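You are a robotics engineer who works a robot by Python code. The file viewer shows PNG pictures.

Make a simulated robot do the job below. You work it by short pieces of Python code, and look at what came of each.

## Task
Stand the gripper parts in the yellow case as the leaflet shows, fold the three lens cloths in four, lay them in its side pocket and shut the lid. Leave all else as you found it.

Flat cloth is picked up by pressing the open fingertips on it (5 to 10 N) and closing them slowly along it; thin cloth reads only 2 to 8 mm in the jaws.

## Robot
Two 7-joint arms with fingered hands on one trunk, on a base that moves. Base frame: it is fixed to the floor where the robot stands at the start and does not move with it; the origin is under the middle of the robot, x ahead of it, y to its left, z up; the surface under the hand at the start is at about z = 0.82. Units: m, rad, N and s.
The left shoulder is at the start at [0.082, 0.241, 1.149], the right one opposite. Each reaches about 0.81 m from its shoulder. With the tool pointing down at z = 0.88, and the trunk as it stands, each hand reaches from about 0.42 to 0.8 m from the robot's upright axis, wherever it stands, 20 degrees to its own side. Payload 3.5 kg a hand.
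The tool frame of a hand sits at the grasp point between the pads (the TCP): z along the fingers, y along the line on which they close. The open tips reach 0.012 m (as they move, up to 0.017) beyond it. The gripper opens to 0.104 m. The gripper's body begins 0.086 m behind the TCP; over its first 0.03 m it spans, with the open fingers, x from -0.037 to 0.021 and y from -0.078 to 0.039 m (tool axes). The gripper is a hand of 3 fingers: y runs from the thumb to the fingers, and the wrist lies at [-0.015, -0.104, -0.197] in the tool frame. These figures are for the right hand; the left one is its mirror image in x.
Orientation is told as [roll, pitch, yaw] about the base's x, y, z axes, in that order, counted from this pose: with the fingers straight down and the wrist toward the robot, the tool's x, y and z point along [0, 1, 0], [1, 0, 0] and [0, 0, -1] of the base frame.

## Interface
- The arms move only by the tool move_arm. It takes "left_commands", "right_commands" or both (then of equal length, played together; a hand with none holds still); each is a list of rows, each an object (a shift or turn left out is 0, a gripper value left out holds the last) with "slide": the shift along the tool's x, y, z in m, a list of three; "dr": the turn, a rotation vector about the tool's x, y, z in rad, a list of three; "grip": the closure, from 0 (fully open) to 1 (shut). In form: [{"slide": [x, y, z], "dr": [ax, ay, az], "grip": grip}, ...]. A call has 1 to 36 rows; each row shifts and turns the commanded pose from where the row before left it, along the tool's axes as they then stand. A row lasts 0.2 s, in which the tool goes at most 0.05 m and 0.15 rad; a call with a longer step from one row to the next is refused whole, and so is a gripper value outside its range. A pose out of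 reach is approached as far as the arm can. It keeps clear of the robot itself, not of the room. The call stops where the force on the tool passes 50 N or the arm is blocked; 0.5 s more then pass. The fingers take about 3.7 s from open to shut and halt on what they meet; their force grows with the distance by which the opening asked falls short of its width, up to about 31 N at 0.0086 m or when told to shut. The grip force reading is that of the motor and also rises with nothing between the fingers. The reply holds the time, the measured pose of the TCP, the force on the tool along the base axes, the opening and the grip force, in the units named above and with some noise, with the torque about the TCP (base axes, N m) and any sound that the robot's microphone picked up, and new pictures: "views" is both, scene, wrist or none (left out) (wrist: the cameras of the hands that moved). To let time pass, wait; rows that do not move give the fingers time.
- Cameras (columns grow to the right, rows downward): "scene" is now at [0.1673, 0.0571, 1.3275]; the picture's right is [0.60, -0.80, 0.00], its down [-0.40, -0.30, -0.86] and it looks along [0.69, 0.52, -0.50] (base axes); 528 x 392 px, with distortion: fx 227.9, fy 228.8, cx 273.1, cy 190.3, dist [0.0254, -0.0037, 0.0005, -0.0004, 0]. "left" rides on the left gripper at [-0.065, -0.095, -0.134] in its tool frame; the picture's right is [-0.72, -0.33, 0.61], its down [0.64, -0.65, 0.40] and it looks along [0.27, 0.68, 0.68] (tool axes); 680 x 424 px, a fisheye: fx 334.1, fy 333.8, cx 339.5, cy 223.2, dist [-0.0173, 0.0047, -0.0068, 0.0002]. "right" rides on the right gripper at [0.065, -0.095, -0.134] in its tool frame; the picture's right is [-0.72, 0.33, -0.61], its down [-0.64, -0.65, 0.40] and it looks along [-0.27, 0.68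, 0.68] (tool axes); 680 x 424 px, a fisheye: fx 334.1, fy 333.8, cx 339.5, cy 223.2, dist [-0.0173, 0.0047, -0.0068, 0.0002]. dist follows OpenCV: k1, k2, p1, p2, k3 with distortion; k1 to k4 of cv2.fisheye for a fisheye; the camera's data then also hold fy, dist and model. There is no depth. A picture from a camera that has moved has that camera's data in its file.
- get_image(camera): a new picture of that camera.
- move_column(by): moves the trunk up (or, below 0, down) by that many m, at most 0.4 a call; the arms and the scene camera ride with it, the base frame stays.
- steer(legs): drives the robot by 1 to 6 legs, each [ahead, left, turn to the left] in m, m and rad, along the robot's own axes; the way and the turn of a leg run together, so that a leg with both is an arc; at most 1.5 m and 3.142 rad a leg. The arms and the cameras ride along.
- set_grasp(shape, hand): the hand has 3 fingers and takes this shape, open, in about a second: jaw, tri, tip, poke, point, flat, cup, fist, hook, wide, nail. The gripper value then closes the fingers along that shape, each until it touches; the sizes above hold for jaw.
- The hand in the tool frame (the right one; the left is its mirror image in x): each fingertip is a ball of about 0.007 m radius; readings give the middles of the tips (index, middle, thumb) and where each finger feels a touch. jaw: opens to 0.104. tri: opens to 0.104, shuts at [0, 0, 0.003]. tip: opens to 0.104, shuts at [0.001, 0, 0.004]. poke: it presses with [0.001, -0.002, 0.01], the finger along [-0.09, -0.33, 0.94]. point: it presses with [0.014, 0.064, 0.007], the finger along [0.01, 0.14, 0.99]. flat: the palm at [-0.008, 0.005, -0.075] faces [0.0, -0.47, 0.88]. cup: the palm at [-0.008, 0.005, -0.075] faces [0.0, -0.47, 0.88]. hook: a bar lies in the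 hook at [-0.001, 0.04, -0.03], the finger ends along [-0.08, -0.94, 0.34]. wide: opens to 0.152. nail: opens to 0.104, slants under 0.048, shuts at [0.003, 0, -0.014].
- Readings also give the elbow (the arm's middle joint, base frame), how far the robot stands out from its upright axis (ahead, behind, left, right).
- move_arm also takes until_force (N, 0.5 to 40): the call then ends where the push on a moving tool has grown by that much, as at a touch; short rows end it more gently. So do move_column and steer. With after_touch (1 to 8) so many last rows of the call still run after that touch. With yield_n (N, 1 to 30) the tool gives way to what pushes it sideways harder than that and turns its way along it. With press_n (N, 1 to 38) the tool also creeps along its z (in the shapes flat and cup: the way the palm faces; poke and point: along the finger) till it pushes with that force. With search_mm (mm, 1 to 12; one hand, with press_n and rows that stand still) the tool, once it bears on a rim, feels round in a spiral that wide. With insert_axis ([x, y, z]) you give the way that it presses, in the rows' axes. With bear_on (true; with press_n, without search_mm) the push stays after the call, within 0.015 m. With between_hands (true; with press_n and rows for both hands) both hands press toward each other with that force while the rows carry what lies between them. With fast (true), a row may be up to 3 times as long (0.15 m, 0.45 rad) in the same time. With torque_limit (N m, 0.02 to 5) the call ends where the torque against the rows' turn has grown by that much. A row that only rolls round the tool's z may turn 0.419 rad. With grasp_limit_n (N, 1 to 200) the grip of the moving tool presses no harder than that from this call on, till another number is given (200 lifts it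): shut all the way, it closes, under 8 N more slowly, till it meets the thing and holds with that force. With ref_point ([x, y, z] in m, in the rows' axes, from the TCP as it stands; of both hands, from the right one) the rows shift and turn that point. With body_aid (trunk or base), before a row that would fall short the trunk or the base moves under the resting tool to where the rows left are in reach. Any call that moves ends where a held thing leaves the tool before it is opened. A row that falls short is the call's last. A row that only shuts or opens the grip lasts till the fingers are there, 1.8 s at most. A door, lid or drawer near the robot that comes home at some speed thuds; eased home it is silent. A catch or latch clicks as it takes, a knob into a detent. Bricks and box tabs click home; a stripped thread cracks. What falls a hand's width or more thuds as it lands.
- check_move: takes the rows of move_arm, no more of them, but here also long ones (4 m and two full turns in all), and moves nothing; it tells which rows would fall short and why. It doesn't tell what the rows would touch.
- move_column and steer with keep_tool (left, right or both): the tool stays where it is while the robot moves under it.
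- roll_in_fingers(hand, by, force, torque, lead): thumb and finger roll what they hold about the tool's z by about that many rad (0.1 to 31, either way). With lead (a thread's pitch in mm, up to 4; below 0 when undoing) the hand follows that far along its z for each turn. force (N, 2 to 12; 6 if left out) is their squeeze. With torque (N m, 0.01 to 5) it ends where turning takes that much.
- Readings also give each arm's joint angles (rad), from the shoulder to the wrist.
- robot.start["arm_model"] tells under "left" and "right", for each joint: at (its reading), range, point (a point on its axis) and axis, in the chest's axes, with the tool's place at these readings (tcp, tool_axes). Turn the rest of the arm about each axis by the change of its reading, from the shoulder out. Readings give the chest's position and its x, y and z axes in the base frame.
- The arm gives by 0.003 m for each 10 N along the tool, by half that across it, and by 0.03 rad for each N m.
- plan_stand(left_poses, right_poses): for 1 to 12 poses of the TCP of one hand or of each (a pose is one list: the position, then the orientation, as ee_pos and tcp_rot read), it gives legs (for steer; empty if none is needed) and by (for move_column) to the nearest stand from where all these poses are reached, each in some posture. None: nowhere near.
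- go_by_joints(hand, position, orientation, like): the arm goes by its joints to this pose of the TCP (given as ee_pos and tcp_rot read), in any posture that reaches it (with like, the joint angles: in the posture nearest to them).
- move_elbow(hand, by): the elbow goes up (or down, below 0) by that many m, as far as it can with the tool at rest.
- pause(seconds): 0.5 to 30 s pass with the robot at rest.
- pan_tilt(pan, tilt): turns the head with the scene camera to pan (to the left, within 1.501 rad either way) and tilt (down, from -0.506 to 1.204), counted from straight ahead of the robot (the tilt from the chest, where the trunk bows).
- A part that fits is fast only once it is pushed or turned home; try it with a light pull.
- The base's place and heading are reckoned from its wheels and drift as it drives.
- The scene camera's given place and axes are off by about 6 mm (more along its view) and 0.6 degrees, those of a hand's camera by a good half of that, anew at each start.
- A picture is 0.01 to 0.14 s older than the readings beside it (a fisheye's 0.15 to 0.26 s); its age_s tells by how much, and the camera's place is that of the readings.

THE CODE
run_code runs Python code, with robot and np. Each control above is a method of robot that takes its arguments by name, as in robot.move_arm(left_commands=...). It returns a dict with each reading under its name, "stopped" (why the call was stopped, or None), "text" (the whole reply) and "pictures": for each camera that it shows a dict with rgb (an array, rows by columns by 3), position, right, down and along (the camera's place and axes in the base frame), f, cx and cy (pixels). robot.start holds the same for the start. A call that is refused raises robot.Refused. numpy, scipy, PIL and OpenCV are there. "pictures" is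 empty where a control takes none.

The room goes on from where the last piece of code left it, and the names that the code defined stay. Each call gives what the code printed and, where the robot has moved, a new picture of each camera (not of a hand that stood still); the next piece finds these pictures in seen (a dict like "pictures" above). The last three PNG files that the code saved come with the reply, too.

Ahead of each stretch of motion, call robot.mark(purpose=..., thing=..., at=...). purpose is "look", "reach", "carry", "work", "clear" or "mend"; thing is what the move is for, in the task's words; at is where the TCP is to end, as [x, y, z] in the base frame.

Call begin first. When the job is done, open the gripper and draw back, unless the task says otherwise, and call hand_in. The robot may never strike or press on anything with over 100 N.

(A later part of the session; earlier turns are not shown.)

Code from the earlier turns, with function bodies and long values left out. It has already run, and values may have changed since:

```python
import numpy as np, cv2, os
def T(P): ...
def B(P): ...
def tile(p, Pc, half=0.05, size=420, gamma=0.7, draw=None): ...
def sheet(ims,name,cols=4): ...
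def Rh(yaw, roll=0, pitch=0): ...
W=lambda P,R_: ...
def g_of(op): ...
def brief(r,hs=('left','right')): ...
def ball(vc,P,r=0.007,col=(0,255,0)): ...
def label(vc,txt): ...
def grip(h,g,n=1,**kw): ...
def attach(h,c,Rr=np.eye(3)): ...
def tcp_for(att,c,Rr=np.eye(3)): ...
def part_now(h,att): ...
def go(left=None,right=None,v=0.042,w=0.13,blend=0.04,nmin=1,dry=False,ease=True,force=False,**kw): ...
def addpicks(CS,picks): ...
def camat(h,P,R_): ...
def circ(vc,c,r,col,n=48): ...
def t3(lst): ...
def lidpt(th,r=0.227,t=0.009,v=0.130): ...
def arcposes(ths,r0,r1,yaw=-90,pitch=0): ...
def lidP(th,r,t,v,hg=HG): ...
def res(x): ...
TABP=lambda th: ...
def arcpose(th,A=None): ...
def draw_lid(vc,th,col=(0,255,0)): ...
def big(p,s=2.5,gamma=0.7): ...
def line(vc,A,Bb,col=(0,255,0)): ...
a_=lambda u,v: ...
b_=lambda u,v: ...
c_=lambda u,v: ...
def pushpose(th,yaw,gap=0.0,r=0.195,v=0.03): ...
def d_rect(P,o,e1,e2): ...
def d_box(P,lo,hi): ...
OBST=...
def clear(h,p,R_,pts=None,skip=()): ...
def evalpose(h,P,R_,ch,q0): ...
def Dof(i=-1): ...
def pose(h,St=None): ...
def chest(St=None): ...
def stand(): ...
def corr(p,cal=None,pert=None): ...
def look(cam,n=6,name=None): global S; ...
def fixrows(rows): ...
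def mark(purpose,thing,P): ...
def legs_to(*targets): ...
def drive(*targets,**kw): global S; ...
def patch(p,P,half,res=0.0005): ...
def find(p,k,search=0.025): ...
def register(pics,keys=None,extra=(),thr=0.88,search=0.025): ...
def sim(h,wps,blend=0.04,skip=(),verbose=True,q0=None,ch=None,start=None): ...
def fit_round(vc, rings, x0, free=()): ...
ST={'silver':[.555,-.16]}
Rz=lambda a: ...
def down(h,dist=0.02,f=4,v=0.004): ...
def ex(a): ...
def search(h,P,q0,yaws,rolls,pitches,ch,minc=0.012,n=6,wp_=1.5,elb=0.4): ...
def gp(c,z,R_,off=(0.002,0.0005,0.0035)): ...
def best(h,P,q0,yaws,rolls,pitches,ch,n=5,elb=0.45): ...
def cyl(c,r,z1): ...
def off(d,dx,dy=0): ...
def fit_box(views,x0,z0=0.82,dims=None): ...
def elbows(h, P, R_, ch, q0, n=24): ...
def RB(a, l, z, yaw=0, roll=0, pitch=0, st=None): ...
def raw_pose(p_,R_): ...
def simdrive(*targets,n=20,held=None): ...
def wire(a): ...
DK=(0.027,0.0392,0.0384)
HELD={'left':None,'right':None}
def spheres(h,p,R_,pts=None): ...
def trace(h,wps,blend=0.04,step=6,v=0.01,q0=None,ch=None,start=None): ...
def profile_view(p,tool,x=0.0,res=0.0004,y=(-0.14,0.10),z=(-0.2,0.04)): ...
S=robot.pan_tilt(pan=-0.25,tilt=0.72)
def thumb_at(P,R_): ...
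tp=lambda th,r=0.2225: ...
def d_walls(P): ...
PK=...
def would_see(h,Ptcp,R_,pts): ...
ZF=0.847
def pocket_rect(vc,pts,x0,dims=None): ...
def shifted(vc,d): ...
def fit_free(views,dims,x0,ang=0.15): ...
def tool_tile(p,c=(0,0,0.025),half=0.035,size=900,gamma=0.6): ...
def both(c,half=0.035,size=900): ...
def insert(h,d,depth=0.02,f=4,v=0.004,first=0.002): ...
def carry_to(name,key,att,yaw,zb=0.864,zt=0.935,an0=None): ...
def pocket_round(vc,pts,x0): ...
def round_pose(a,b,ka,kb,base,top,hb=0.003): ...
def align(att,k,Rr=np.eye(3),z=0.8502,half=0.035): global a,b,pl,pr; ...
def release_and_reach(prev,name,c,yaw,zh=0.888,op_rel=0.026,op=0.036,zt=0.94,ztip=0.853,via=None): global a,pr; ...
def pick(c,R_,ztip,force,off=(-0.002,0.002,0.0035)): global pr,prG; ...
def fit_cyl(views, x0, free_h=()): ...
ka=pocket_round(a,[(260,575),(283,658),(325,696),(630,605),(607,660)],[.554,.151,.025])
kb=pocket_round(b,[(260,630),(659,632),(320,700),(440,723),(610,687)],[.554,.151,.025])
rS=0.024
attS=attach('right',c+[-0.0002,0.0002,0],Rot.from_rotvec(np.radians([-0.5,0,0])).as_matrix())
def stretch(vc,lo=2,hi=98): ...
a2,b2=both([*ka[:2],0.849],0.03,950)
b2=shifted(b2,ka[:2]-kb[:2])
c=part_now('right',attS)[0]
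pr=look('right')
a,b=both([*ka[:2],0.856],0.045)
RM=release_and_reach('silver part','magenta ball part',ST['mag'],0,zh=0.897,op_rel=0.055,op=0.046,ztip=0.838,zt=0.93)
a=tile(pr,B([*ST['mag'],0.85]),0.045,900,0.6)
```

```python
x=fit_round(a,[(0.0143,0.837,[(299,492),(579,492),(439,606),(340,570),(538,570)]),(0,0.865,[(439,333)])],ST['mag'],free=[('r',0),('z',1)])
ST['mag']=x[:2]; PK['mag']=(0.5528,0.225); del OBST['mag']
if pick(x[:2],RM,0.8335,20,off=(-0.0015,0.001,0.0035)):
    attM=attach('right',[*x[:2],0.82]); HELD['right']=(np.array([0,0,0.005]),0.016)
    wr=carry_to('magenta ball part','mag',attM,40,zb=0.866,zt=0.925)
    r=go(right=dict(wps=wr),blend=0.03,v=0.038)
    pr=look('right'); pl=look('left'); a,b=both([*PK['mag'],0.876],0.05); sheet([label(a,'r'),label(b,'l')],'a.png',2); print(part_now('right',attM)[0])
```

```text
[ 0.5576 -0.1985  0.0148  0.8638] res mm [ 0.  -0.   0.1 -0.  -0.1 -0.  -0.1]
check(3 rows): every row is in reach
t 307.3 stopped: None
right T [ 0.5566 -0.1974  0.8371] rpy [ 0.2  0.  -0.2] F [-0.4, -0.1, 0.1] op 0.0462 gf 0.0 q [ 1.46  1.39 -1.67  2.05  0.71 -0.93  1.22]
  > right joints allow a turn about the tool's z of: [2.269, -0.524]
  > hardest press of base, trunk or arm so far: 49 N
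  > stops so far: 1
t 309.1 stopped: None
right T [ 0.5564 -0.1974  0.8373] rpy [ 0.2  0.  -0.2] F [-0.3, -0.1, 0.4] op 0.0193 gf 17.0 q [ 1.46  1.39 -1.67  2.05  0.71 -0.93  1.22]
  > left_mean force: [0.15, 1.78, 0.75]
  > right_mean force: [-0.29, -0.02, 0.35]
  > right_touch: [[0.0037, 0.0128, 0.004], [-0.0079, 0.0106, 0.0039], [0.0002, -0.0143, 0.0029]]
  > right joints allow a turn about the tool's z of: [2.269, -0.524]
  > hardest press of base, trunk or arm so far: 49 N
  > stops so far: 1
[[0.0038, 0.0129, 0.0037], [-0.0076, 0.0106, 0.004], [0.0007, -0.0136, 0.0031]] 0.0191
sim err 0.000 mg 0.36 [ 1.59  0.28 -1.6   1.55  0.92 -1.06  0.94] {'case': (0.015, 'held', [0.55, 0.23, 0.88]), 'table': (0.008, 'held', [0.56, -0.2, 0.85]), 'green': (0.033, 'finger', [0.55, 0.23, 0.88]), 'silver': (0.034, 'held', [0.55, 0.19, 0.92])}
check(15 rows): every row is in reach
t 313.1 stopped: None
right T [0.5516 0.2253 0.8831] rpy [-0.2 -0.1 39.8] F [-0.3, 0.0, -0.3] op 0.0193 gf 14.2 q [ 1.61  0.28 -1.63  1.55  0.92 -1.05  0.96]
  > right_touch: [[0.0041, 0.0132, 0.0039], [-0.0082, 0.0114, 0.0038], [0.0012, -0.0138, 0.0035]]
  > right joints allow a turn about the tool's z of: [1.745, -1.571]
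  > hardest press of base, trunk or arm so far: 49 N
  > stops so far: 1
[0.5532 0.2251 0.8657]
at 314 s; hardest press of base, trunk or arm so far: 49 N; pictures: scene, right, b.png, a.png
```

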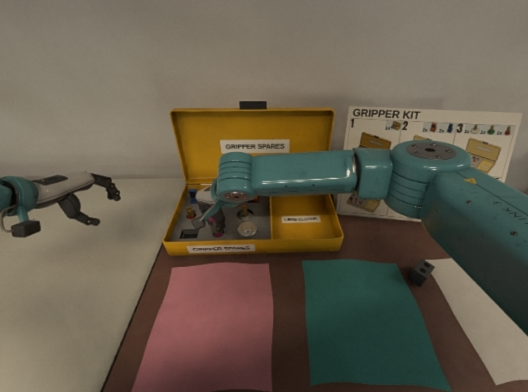

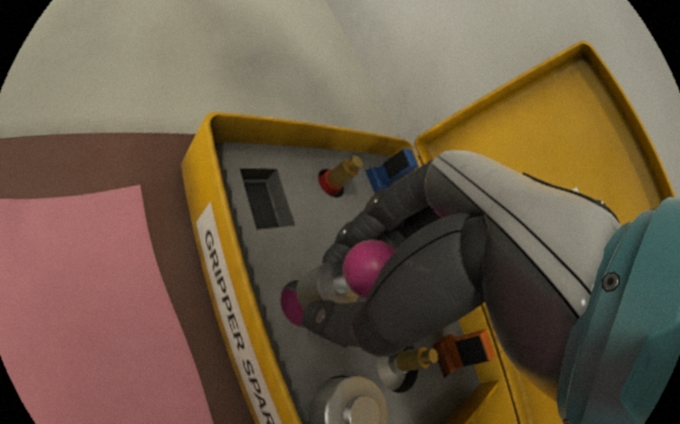

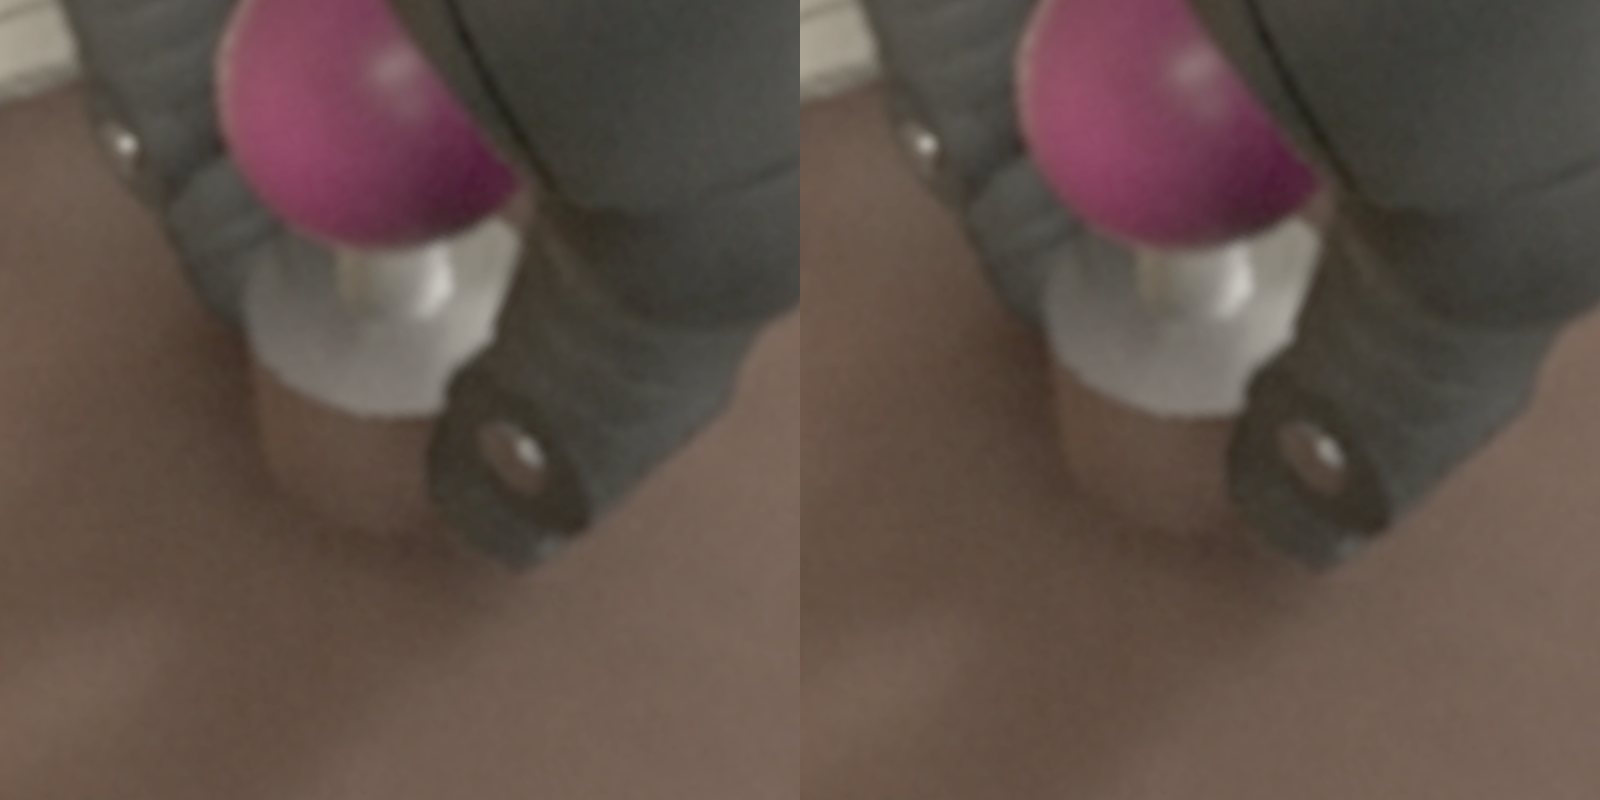

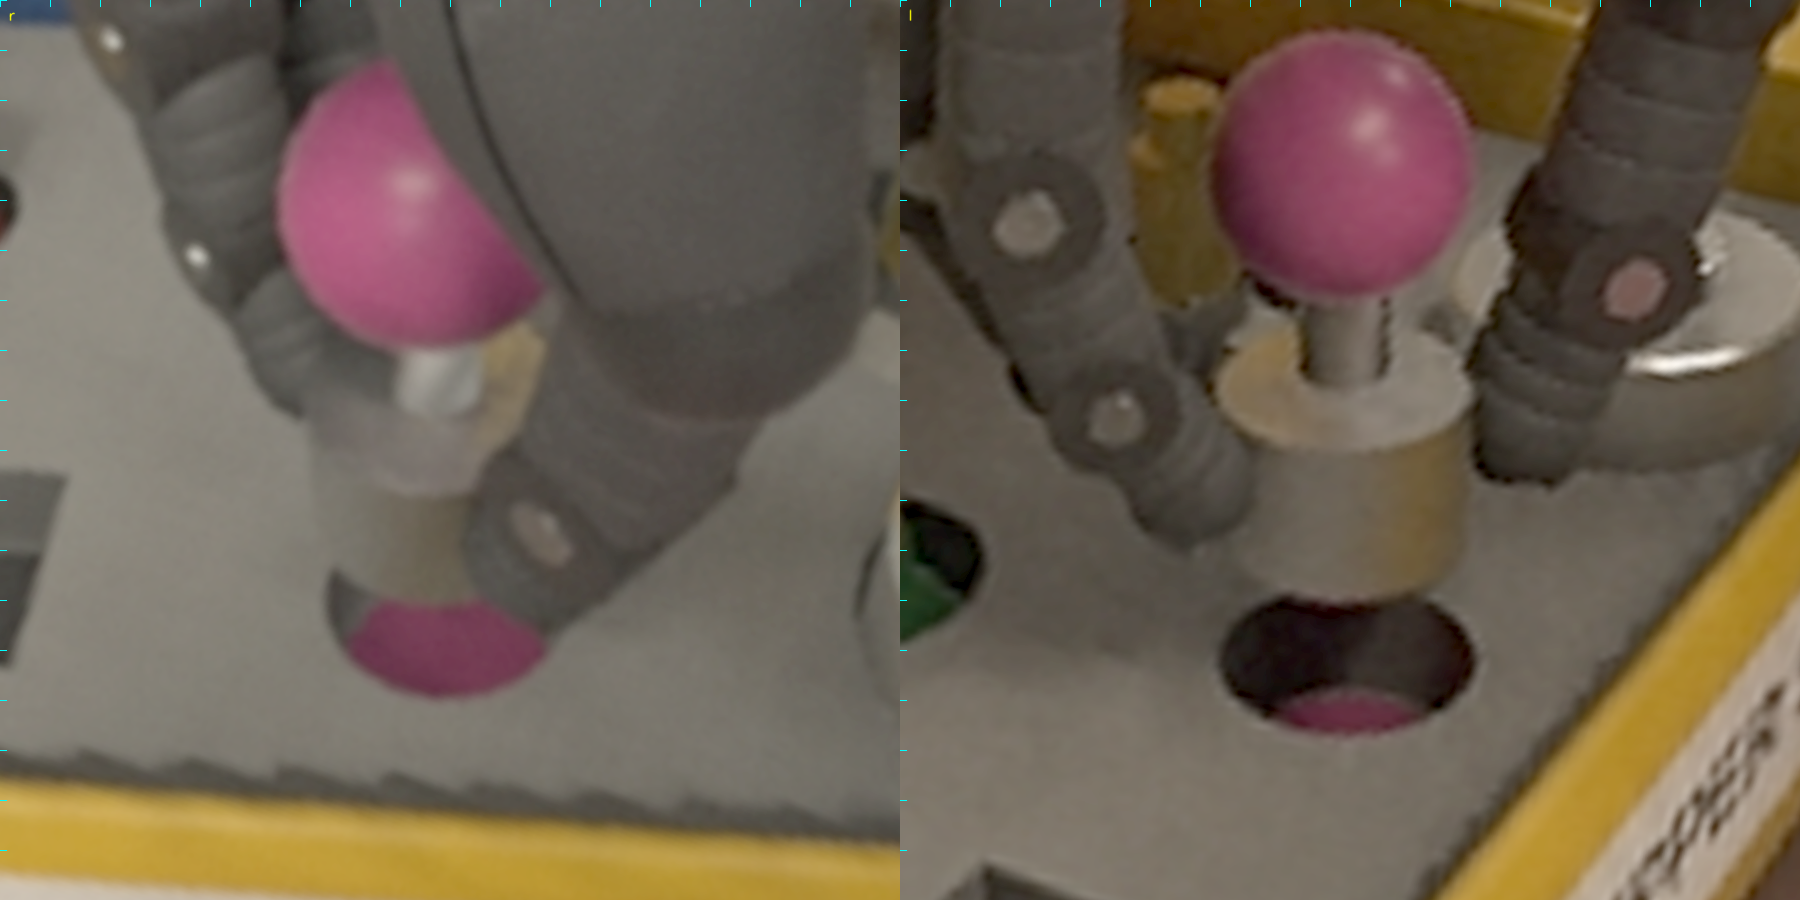

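```python
ka=pocket_round(a,[(325,600),(352,659),(447,699),(548,652),(400,691)],[.553,.225,.015])
kb=pocket_round(b,[(319,662),(577,660),(448,737),(370,720),(530,717)],[.553,.225,.015])
b2=shifted(b,ka[:2]-kb[:2]); rM=0.0141
c,Rr=fit_cyl([(a,[(rM,0.0,[(440,604),(340,568)]),(rM,'h',[(437,495)]),(0,'t',[(425,201)])]),
              (b2,[(rM,0.0,[(444,606),(566,540),(360,588),(535,586)]),(rM,'h',[(314,388),(573,388),(443,449)]),(0,'t',[(443,165)])])],[.553,.225,.866,0.001,0.001,0.018,0.046],('h','t'))
attM=attach('right',c,Rr); d=align(attM,ka,half=0.028,z=0.8505)
```

```text
pocket [0.5536 0.2255 0.015 ] res 0.18
pocket [0.5534 0.2244 0.015 ] res 0.21
base [0.5535 0.2266 0.865 ] tilt [-0.9 -0.6] [0.0202 0.0467] res [-0.3 -0.1  0.5  0.   0.6 -0.1 -0.4 -0.1  0.6  0.   0.3 -0.4 -0.  -0.6 -0.2 -0.1]
check(2 rows): every row is in reach
t 314.2 stopped: None
right T [0.551  0.2241 0.8689] rpy [ 1.1  0.1 39.8] F [-0.3, -0.3, -0.3] op 0.0199 gf 13.6 q [ 1.58  0.29 -1.63  1.54  0.91 -1.02  0.96]
  > right_touch: [[0.0037, 0.0134, 0.0043], [-0.0076, 0.0109, 0.0039], [0.0005, -0.0136, 0.0025]]
  > right joints allow a turn about the tool's z of: [1.745, -1.396]
  > hardest press of base, trunk or arm so far: 49 N
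  > stops so far: 1
part [0.5529 0.2256 0.8511] to go [ 0.0006 -0.0002]
at 315 s; hardest press of base, trunk or arm so far: 49 N; pictures: scene, right, a.png
```

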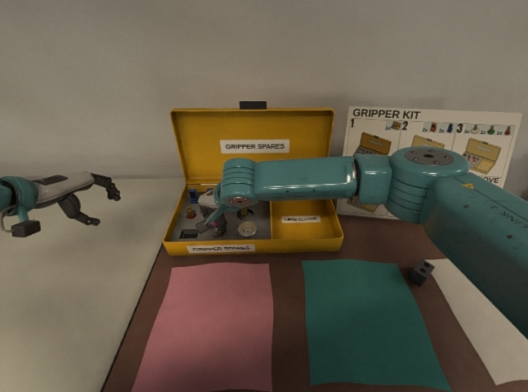

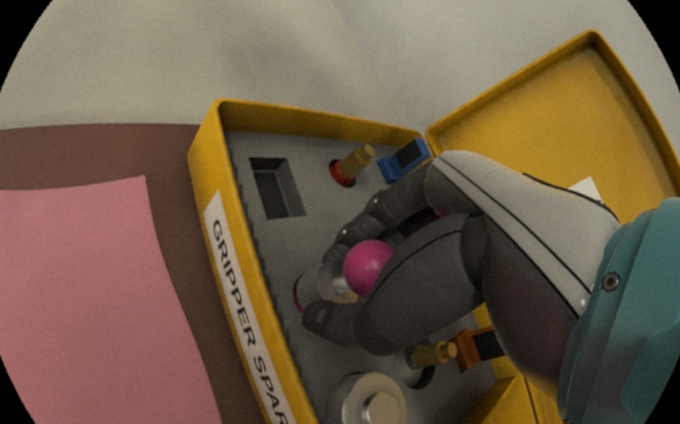

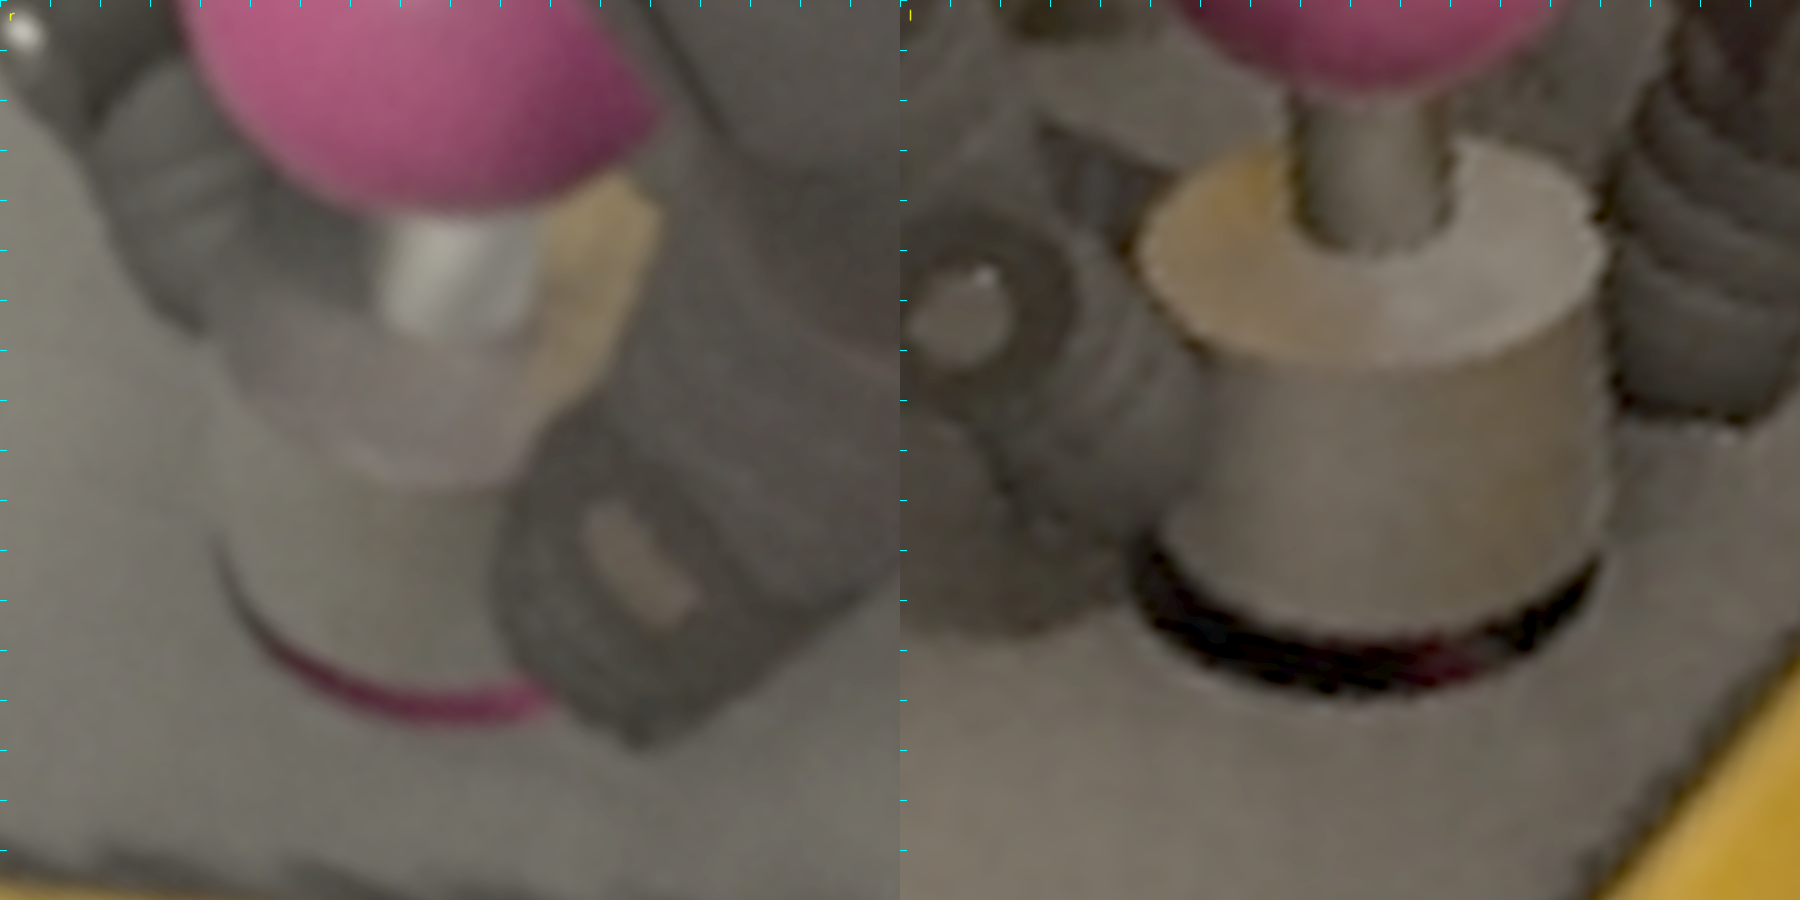

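```python
insert('right',(0.0008,-0.0002),0.0092,f=3.5,first=0.001,v=0.003); c=part_now('right',attM)[0]; print(c)
pr=look('right'); pl=look('left'); a,b=both([*ka[:2],0.856],0.035); sheet([a,b],'a.png',2)
```

```text
check(4 rows): every row is in reach
t 315.8 stopped: None
right T [0.552  0.224  0.8605] rpy [ 1.2  0.  39.8] F [0.1, -0.3, 2.1] op 0.0204 gf 14.6 q [ 1.56  0.28 -1.64  1.52  0.89 -1.    0.96]
  > right_touch: [[0.0041, 0.0131, 0.0039], [-0.0085, 0.011, 0.0056], [0.0011, -0.0143, 0.0018]]
  > right joints allow a turn about the tool's z of: [1.745, -1.396]
  > hardest press of base, trunk or arm so far: 49 N
  > stops so far: 1
[0.5538 0.2257 0.8424]
at 316 s; hardest press of base, trunk or arm so far: 49 N; pictures: scene, right, a.png
```

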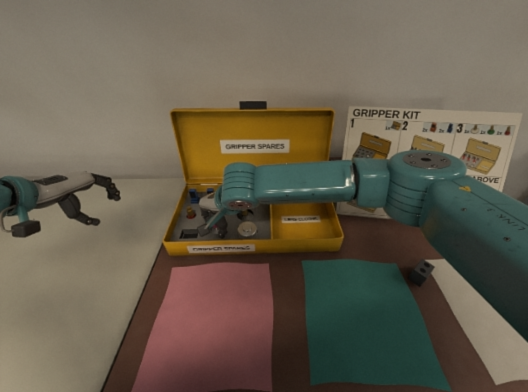

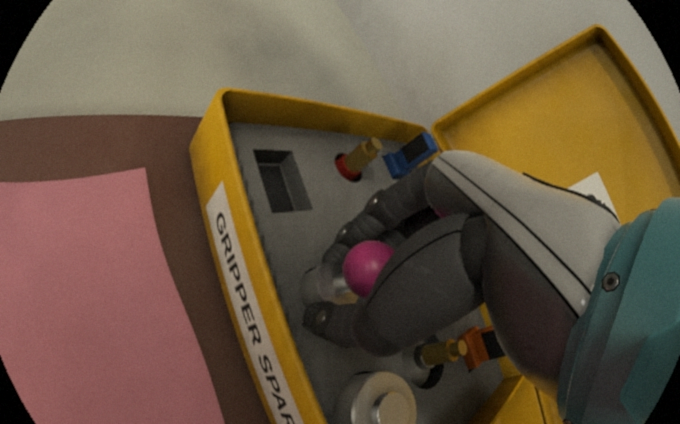

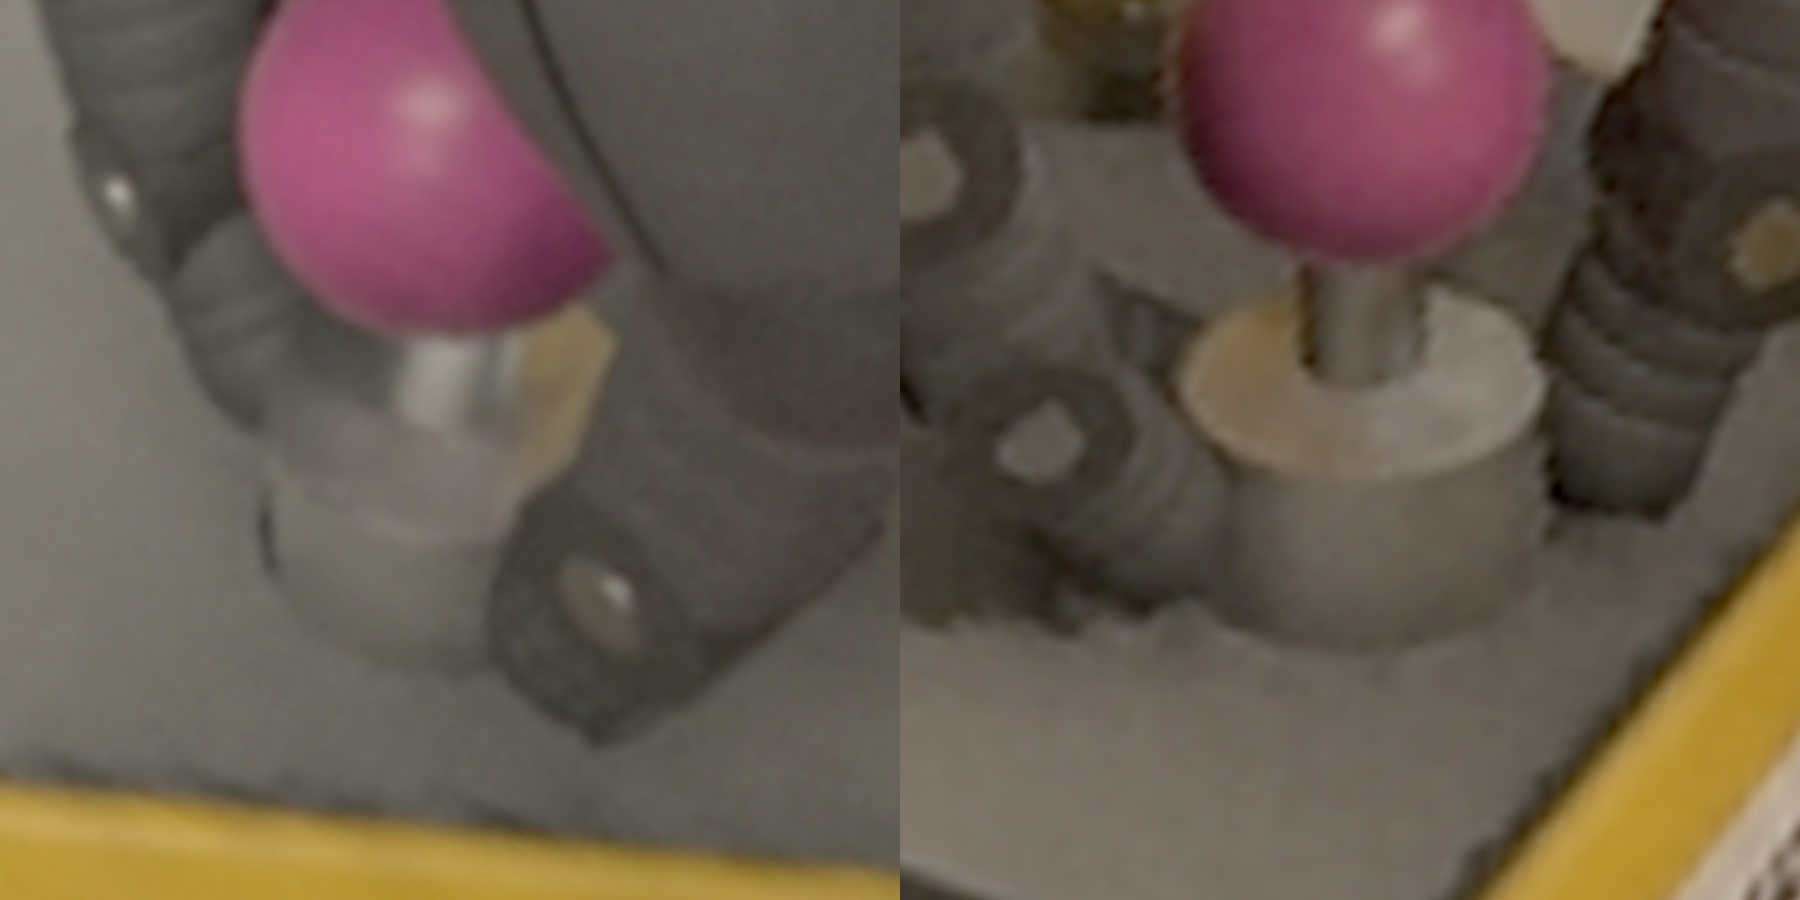

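```python
mark('clear','magenta ball part',T(pose('right')[0])+[0,0,.05])
grip('right',g_of(0.037)); HELD['right']=None
pr=look('right'); pl=look('left'); a,b=both([*ka[:2],0.862],0.04); sheet([label(a,'r'),label(b,'l')],'a.png',2); print(S['right_fingertips'])
```

```text
t 317.8 stopped: None
right T [0.5518 0.2238 0.8604] rpy [ 1.2  0.  39.8] F [0.2, 0.4, 2.3] op 0.042 gf 19.9 q [ 1.56  0.28 -1.64  1.52  0.89 -1.    0.96]
  > left_mean force: [0.38, 1.65, 0.57]
  > right_mean force: [-0.21, -0.35, 2.75]
  > right_touch: [[0.0103, 0.0296, 0.0122], [-0.0146, 0.0277, 0.0117], -]
  > right joints allow a turn about the tool's z of: [1.745, -1.396]
  > hardest press of base, trunk or arm so far: 49 N
  > stops so far: 1
[[0.0056, 0.0245, 0.0039], [-0.0101, 0.0254, 0.0039], [-0.001, -0.0271, 0.0027]]
at 318 s; hardest press of base, trunk or arm so far: 49 N; pictures: scene, right, a.png
```

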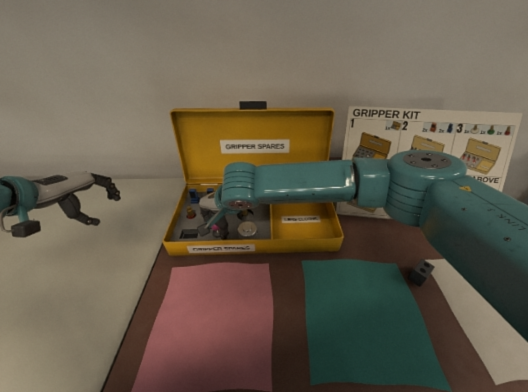

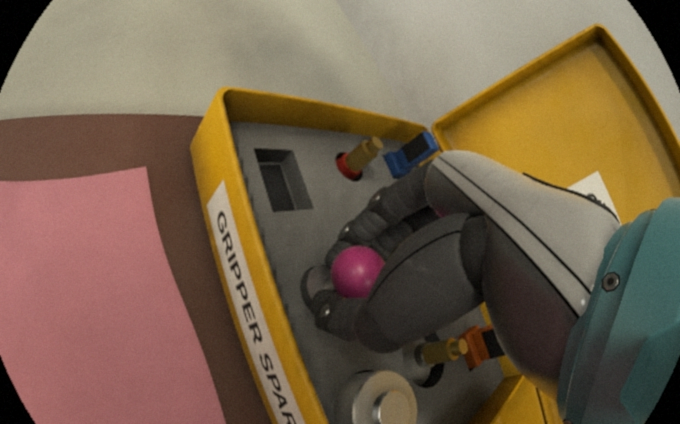

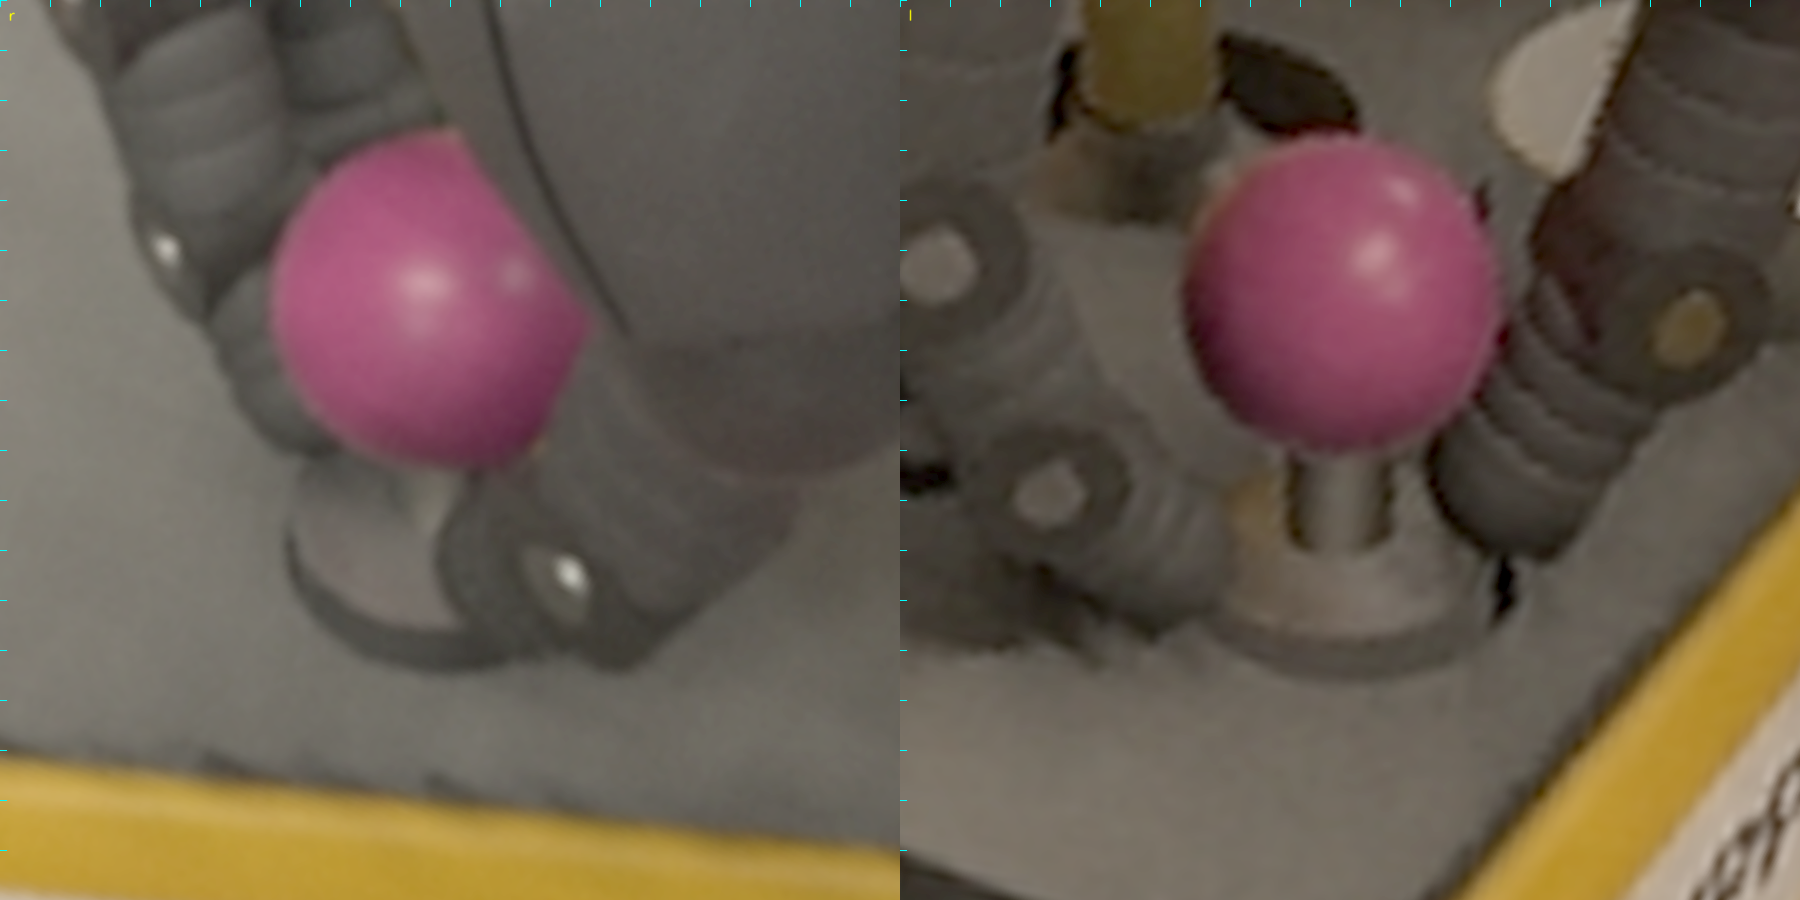

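```python
S['_paused']=False; pr=look('right'); pl=look('left'); brief(S,('right',)); print(S['right_fingertips'])
a,b=both([*ka[:2],0.865],0.05); p_,R_=pose('right')
for t_ in(a,b):
    for tp_ in S['right_fingertips']: ball(t_,p_+R_@np.array(tp_),0.007,(255,0,0))
sheet([a,b],'a.png',2)
```

```text
t 318.9 stopped: None
right T [0.5518 0.224  0.8606] rpy [ 1.2  0.  39.8] F [-0.5, -0.5, 2.6] op 0.0395 gf 0.1 q [ 1.56  0.28 -1.64  1.52  0.89 -1.    0.96]
  > left_mean force: [0.78, 1.55, 0.79]
  > right_mean force: [-0.29, -0.41, 2.52]
  > right_touch: [[0.0107, 0.0285, 0.0123], -, [0.004, -0.0331, 0.0125]]
  > hardest press of base, trunk or arm so far: 49 N
  > stops so far: 1
[[0.006, 0.0271, 0.0048], [-0.0101, 0.0254, 0.0039], [-0.0005, -0.0297, 0.0038]]
at 319 s; hardest press of base, trunk or arm so far: 49 N; pictures: scene, right, a.png
```

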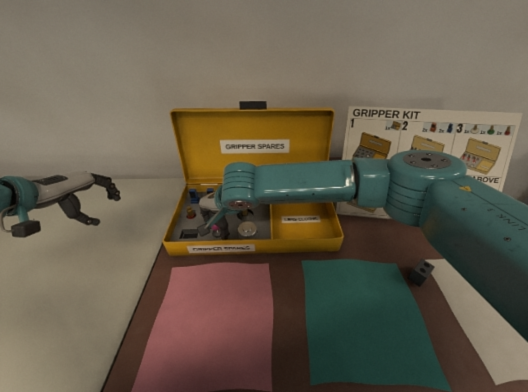

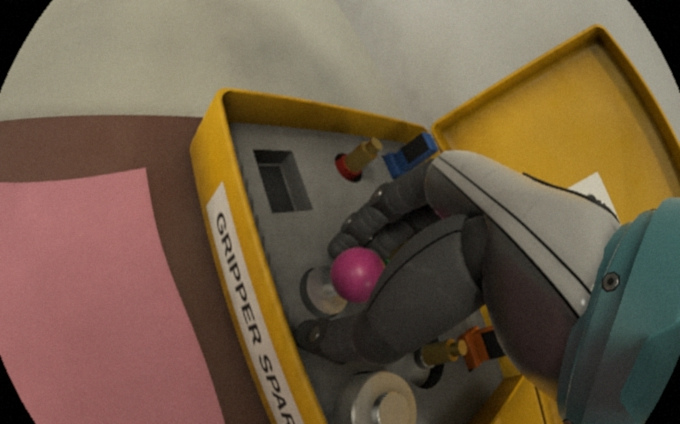

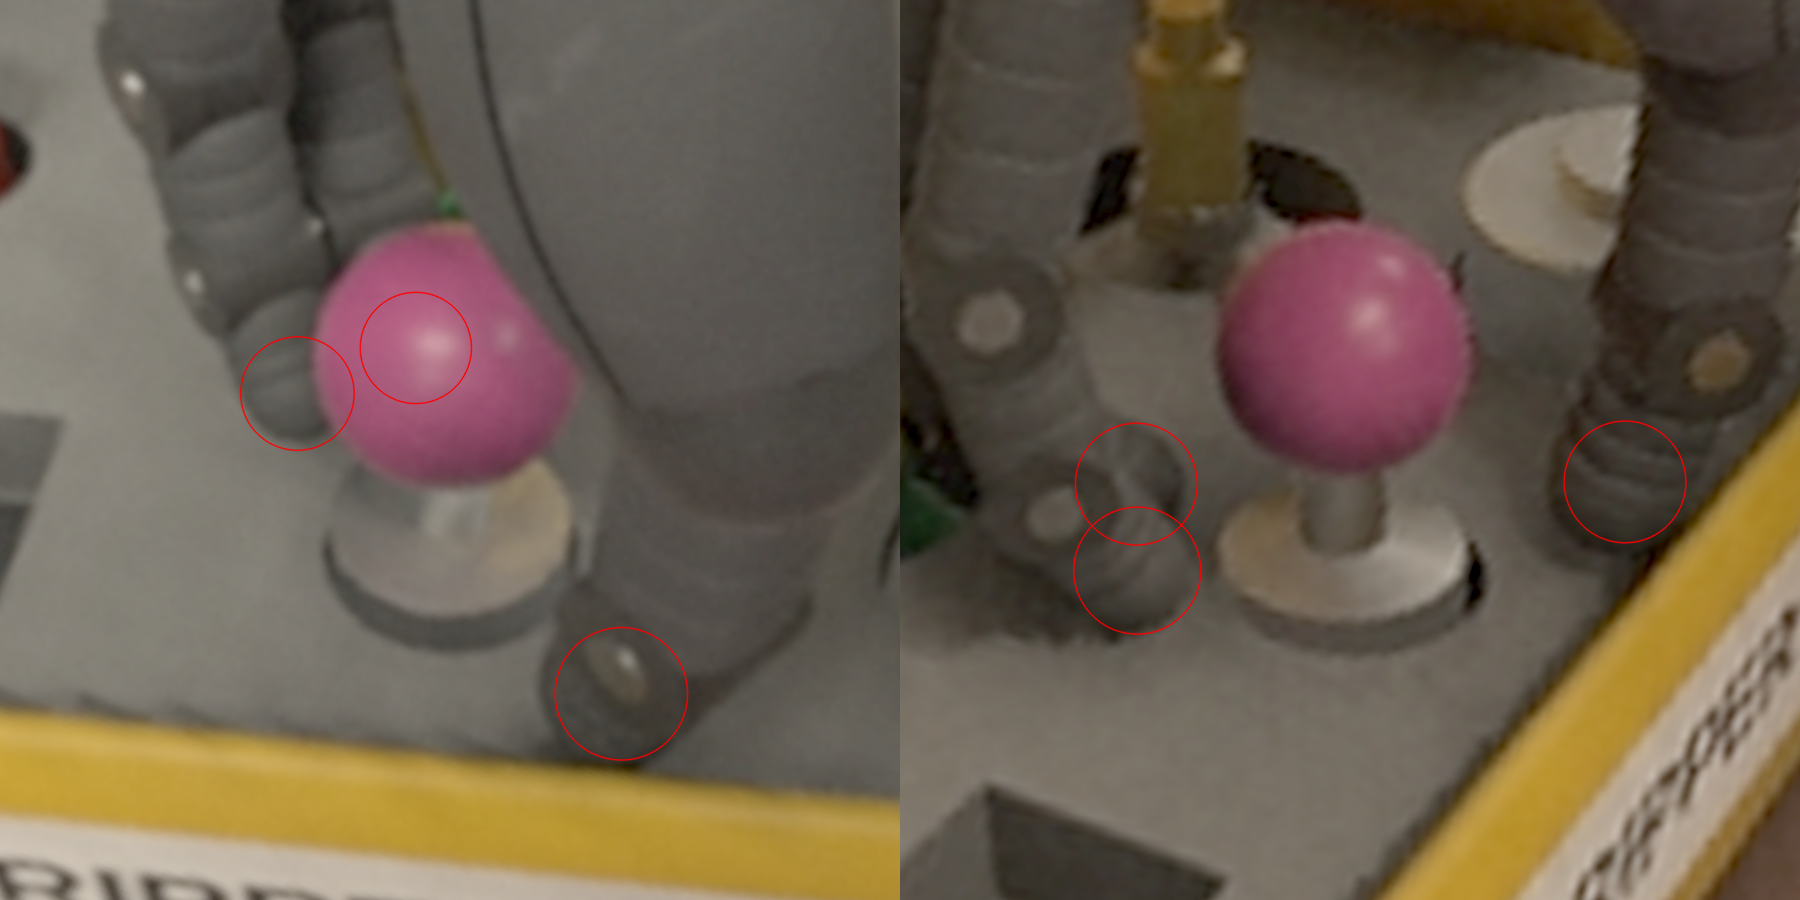

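```python
OBST['mag']=cyl(ka[:2],0.014,0.893); ST['black']=np.array([0.4345,-0.2405])
p_,Rn=pose('right'); P0=T(p_); RK=Rh(40)
wr=[W([P0[0],P0[1],0.92],Rn),W([0.548,0.15,0.935],Rh(40)),W([0.52,-0.10,0.93],Rh(40)),W([*ST['black'],0.912],RK),W([*ST['black'],0.886],RK)]
sim('right',wr,blend=0.02); mark('reach','black block',[*ST['black'],0.853])
r=go(right=dict(wps=wr,grip=g_of(0.046),gfrom=0.3),blend=0.02); print('elbow',T(np.array(S['right_elbow'])))
pr=look('right'); pl=look('left'); a=tile(pr,B([*ST['black'],0.845]),0.04,800,0.6)
sheet([label(a,'r'),tile(pl,B([0.6,0.22,0.855]),0.11,800,0.6)],'a.png',2)
```

```text
sim err 0.000 mg 0.25 [ 1.6   1.9  -1.73  2.23  1.56 -0.68 -0.22] {'case': (0.01, 'thumb', [0.55, 0.22, 0.87]), 'black': (0.033, 'finger', [0.43, -0.24, 0.89]), 'green': (0.027, 'finger', [0.55, 0.22, 0.87]), 'silver': (0.03, 'thumb', [0.55, 0.22, 0.87]), 'mag': (-0.01, 'finger', [0.55, 0.22, 0.87])}
check(15 rows): every row is in reach
t 322.2 stopped: None
right T [ 0.435  -0.241   0.8853] rpy [-0.2 -0.1 40.1] F [-0.3, -0.2, 0.3] op 0.0439 gf 0.1 q [ 1.61  1.91 -1.73  2.24  1.56 -0.68 -0.22]
  > right joints allow a turn about the tool's z of: [0.873, -3.316]
  > hardest press of base, trunk or arm so far: 49 N
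  > stops so far: 1
elbow [ 0.1039 -0.4342  1.157 ]
at 323 s; hardest press of base, trunk or arm so far: 49 N; pictures: scene, right, a.png
```

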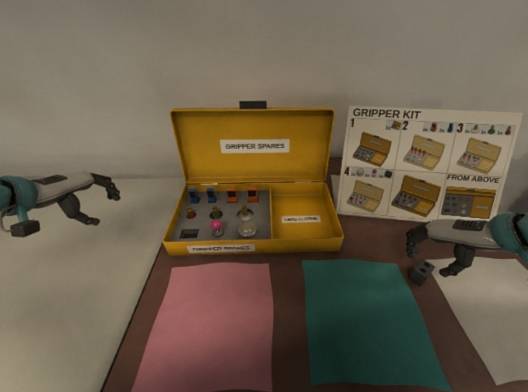

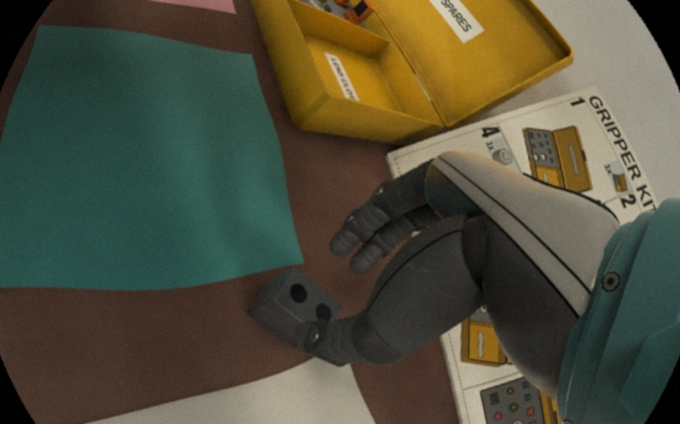

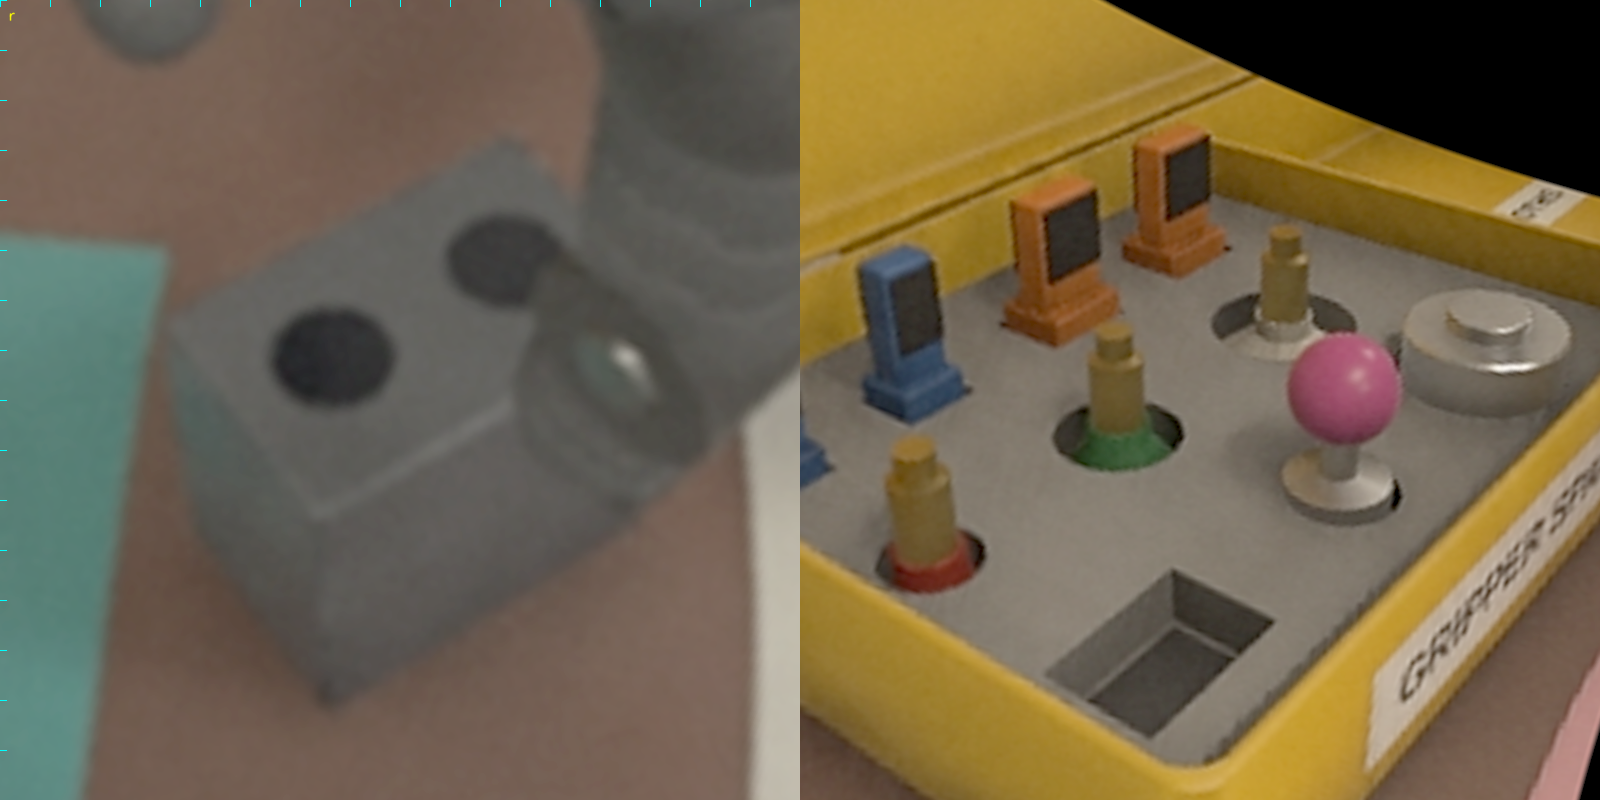

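```python
x=fit_box([(a,dict(m_bl=(168,322),m_br=(506,135),m_fl=(316,520),b_fl=(327,712),b_bl=(197,528),b_fr=(640,518)),4)],[*ST['black'],40],dims=DK)
RK=Rh(x[2]); del OBST['black']
if pick(x[:2],RK,0.8515,25,off=(-0.002,0.0,0.0035)):
    attK=attach('right',[*x[:2],0.82],Rz(x[2])); HELD['right']=(np.array([0,0,0.016]),0.024)
    p_,Rn=pose('right'); P0=T(p_); G=tcp_for(attK,[0.554,0.297,0.866],np.eye(3)); PG=T(G[0])
    wr=[W([P0[0],P0[1],0.895],Rn),W([0.52,-0.12,0.945],Rh(30)),W([0.552,0.20,0.955],Rh(5)),(G[0]+[0,0,0.048],G[1]),G]
    sim('right',wr,blend=0.02); mark('carry','black block',PG-[0,0,0.035])
    r=go(right=dict(wps=wr),blend=0.02,v=0.038)
    pr=look('right'); pl=look('left'); a,b=both([*PK['black'],0.872],0.055); sheet([label(a,'r'),label(b,'l')],'a.png',2); print(part_now('right',attK)[0])
```

```text
[ 0.4349 -0.2422 39.0609] res 2.1
check(2 rows): every row is in reach
t 323.5 stopped: None
right T [ 0.4335 -0.241   0.8549] rpy [ 0.1 -0.3 39. ] F [0.3, -0.2, 0.1] op 0.0439 gf 0.1 q [ 1.56  1.87 -1.81  2.21  1.48 -0.56 -0.18]
  > right joints allow a turn about the tool's z of: [0.0, -3.316]
  > hardest press of base, trunk or arm so far: 49 N
  > stops so far: 1
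t 325.1 stopped: None
right T [ 0.4334 -0.2409  0.8552] rpy [ 0.1 -0.3 39. ] F [0.0, -0.3, 0.4] op 0.0218 gf 24.7 q [ 1.56  1.87 -1.81  2.21  1.48 -0.56 -0.18]
  > left_mean force: [0.78, 1.68, 0.34]
  > right_mean force: [0.03, -0.24, 0.3]
  > right_touch: [[0.0046, 0.0138, 0.0047], [-0.0107, 0.0127, 0.0032], [0.0, -0.0148, 0.0027]]
  > right joints allow a turn about the tool's z of: [0.0, -3.316]
  > hardest press of base, trunk or arm so far: 49 N
  > stops so far: 1
[[0.0048, 0.0125, 0.0042], [-0.0129, 0.0131, 0.0022], [-0.0003, -0.0151, 0.0026]] 0.0214
sim err 0.000 mg 0.21 [ 1.64 -0.19 -1.62  1.07  0.84 -1.46  1.54] {'case': (0.014, 'held', [0.55, 0.3, 0.9]), 'table': (0.007, 'held', [0.43, -0.24, 0.87]), 'red': (0.03, 'held', [0.55, 0.3, 0.9]), 'mag': (0.02, 'held', [0.55, 0.24, 0.95])}
check(19 rows): every row is in reach
t 329.8 stopped: None
right T [0.5546 0.2991 0.9011] rpy [ 0.2 -0.1 -0.1] F [-0.1, -0.3, -0.2] op 0.0214 gf 25.1 q [ 1.64 -0.19 -1.63  1.07  0.85 -1.45  1.55]
  > right_touch: [[0.0048, 0.0125, 0.0044], [-0.0125, 0.0135, 0.0028], [-0.0019, -0.015, 0.0029]]
  > right joints allow a turn about the tool's z of: [0.349, -1.745]
  > hardest press of base, trunk or arm so far: 49 N
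  > stops so far: 1
[0.5546 0.2973 0.8656]
at 330 s; hardest press of base, trunk or arm so far: 49 N; pictures: scene, right, b.png, a.png
```

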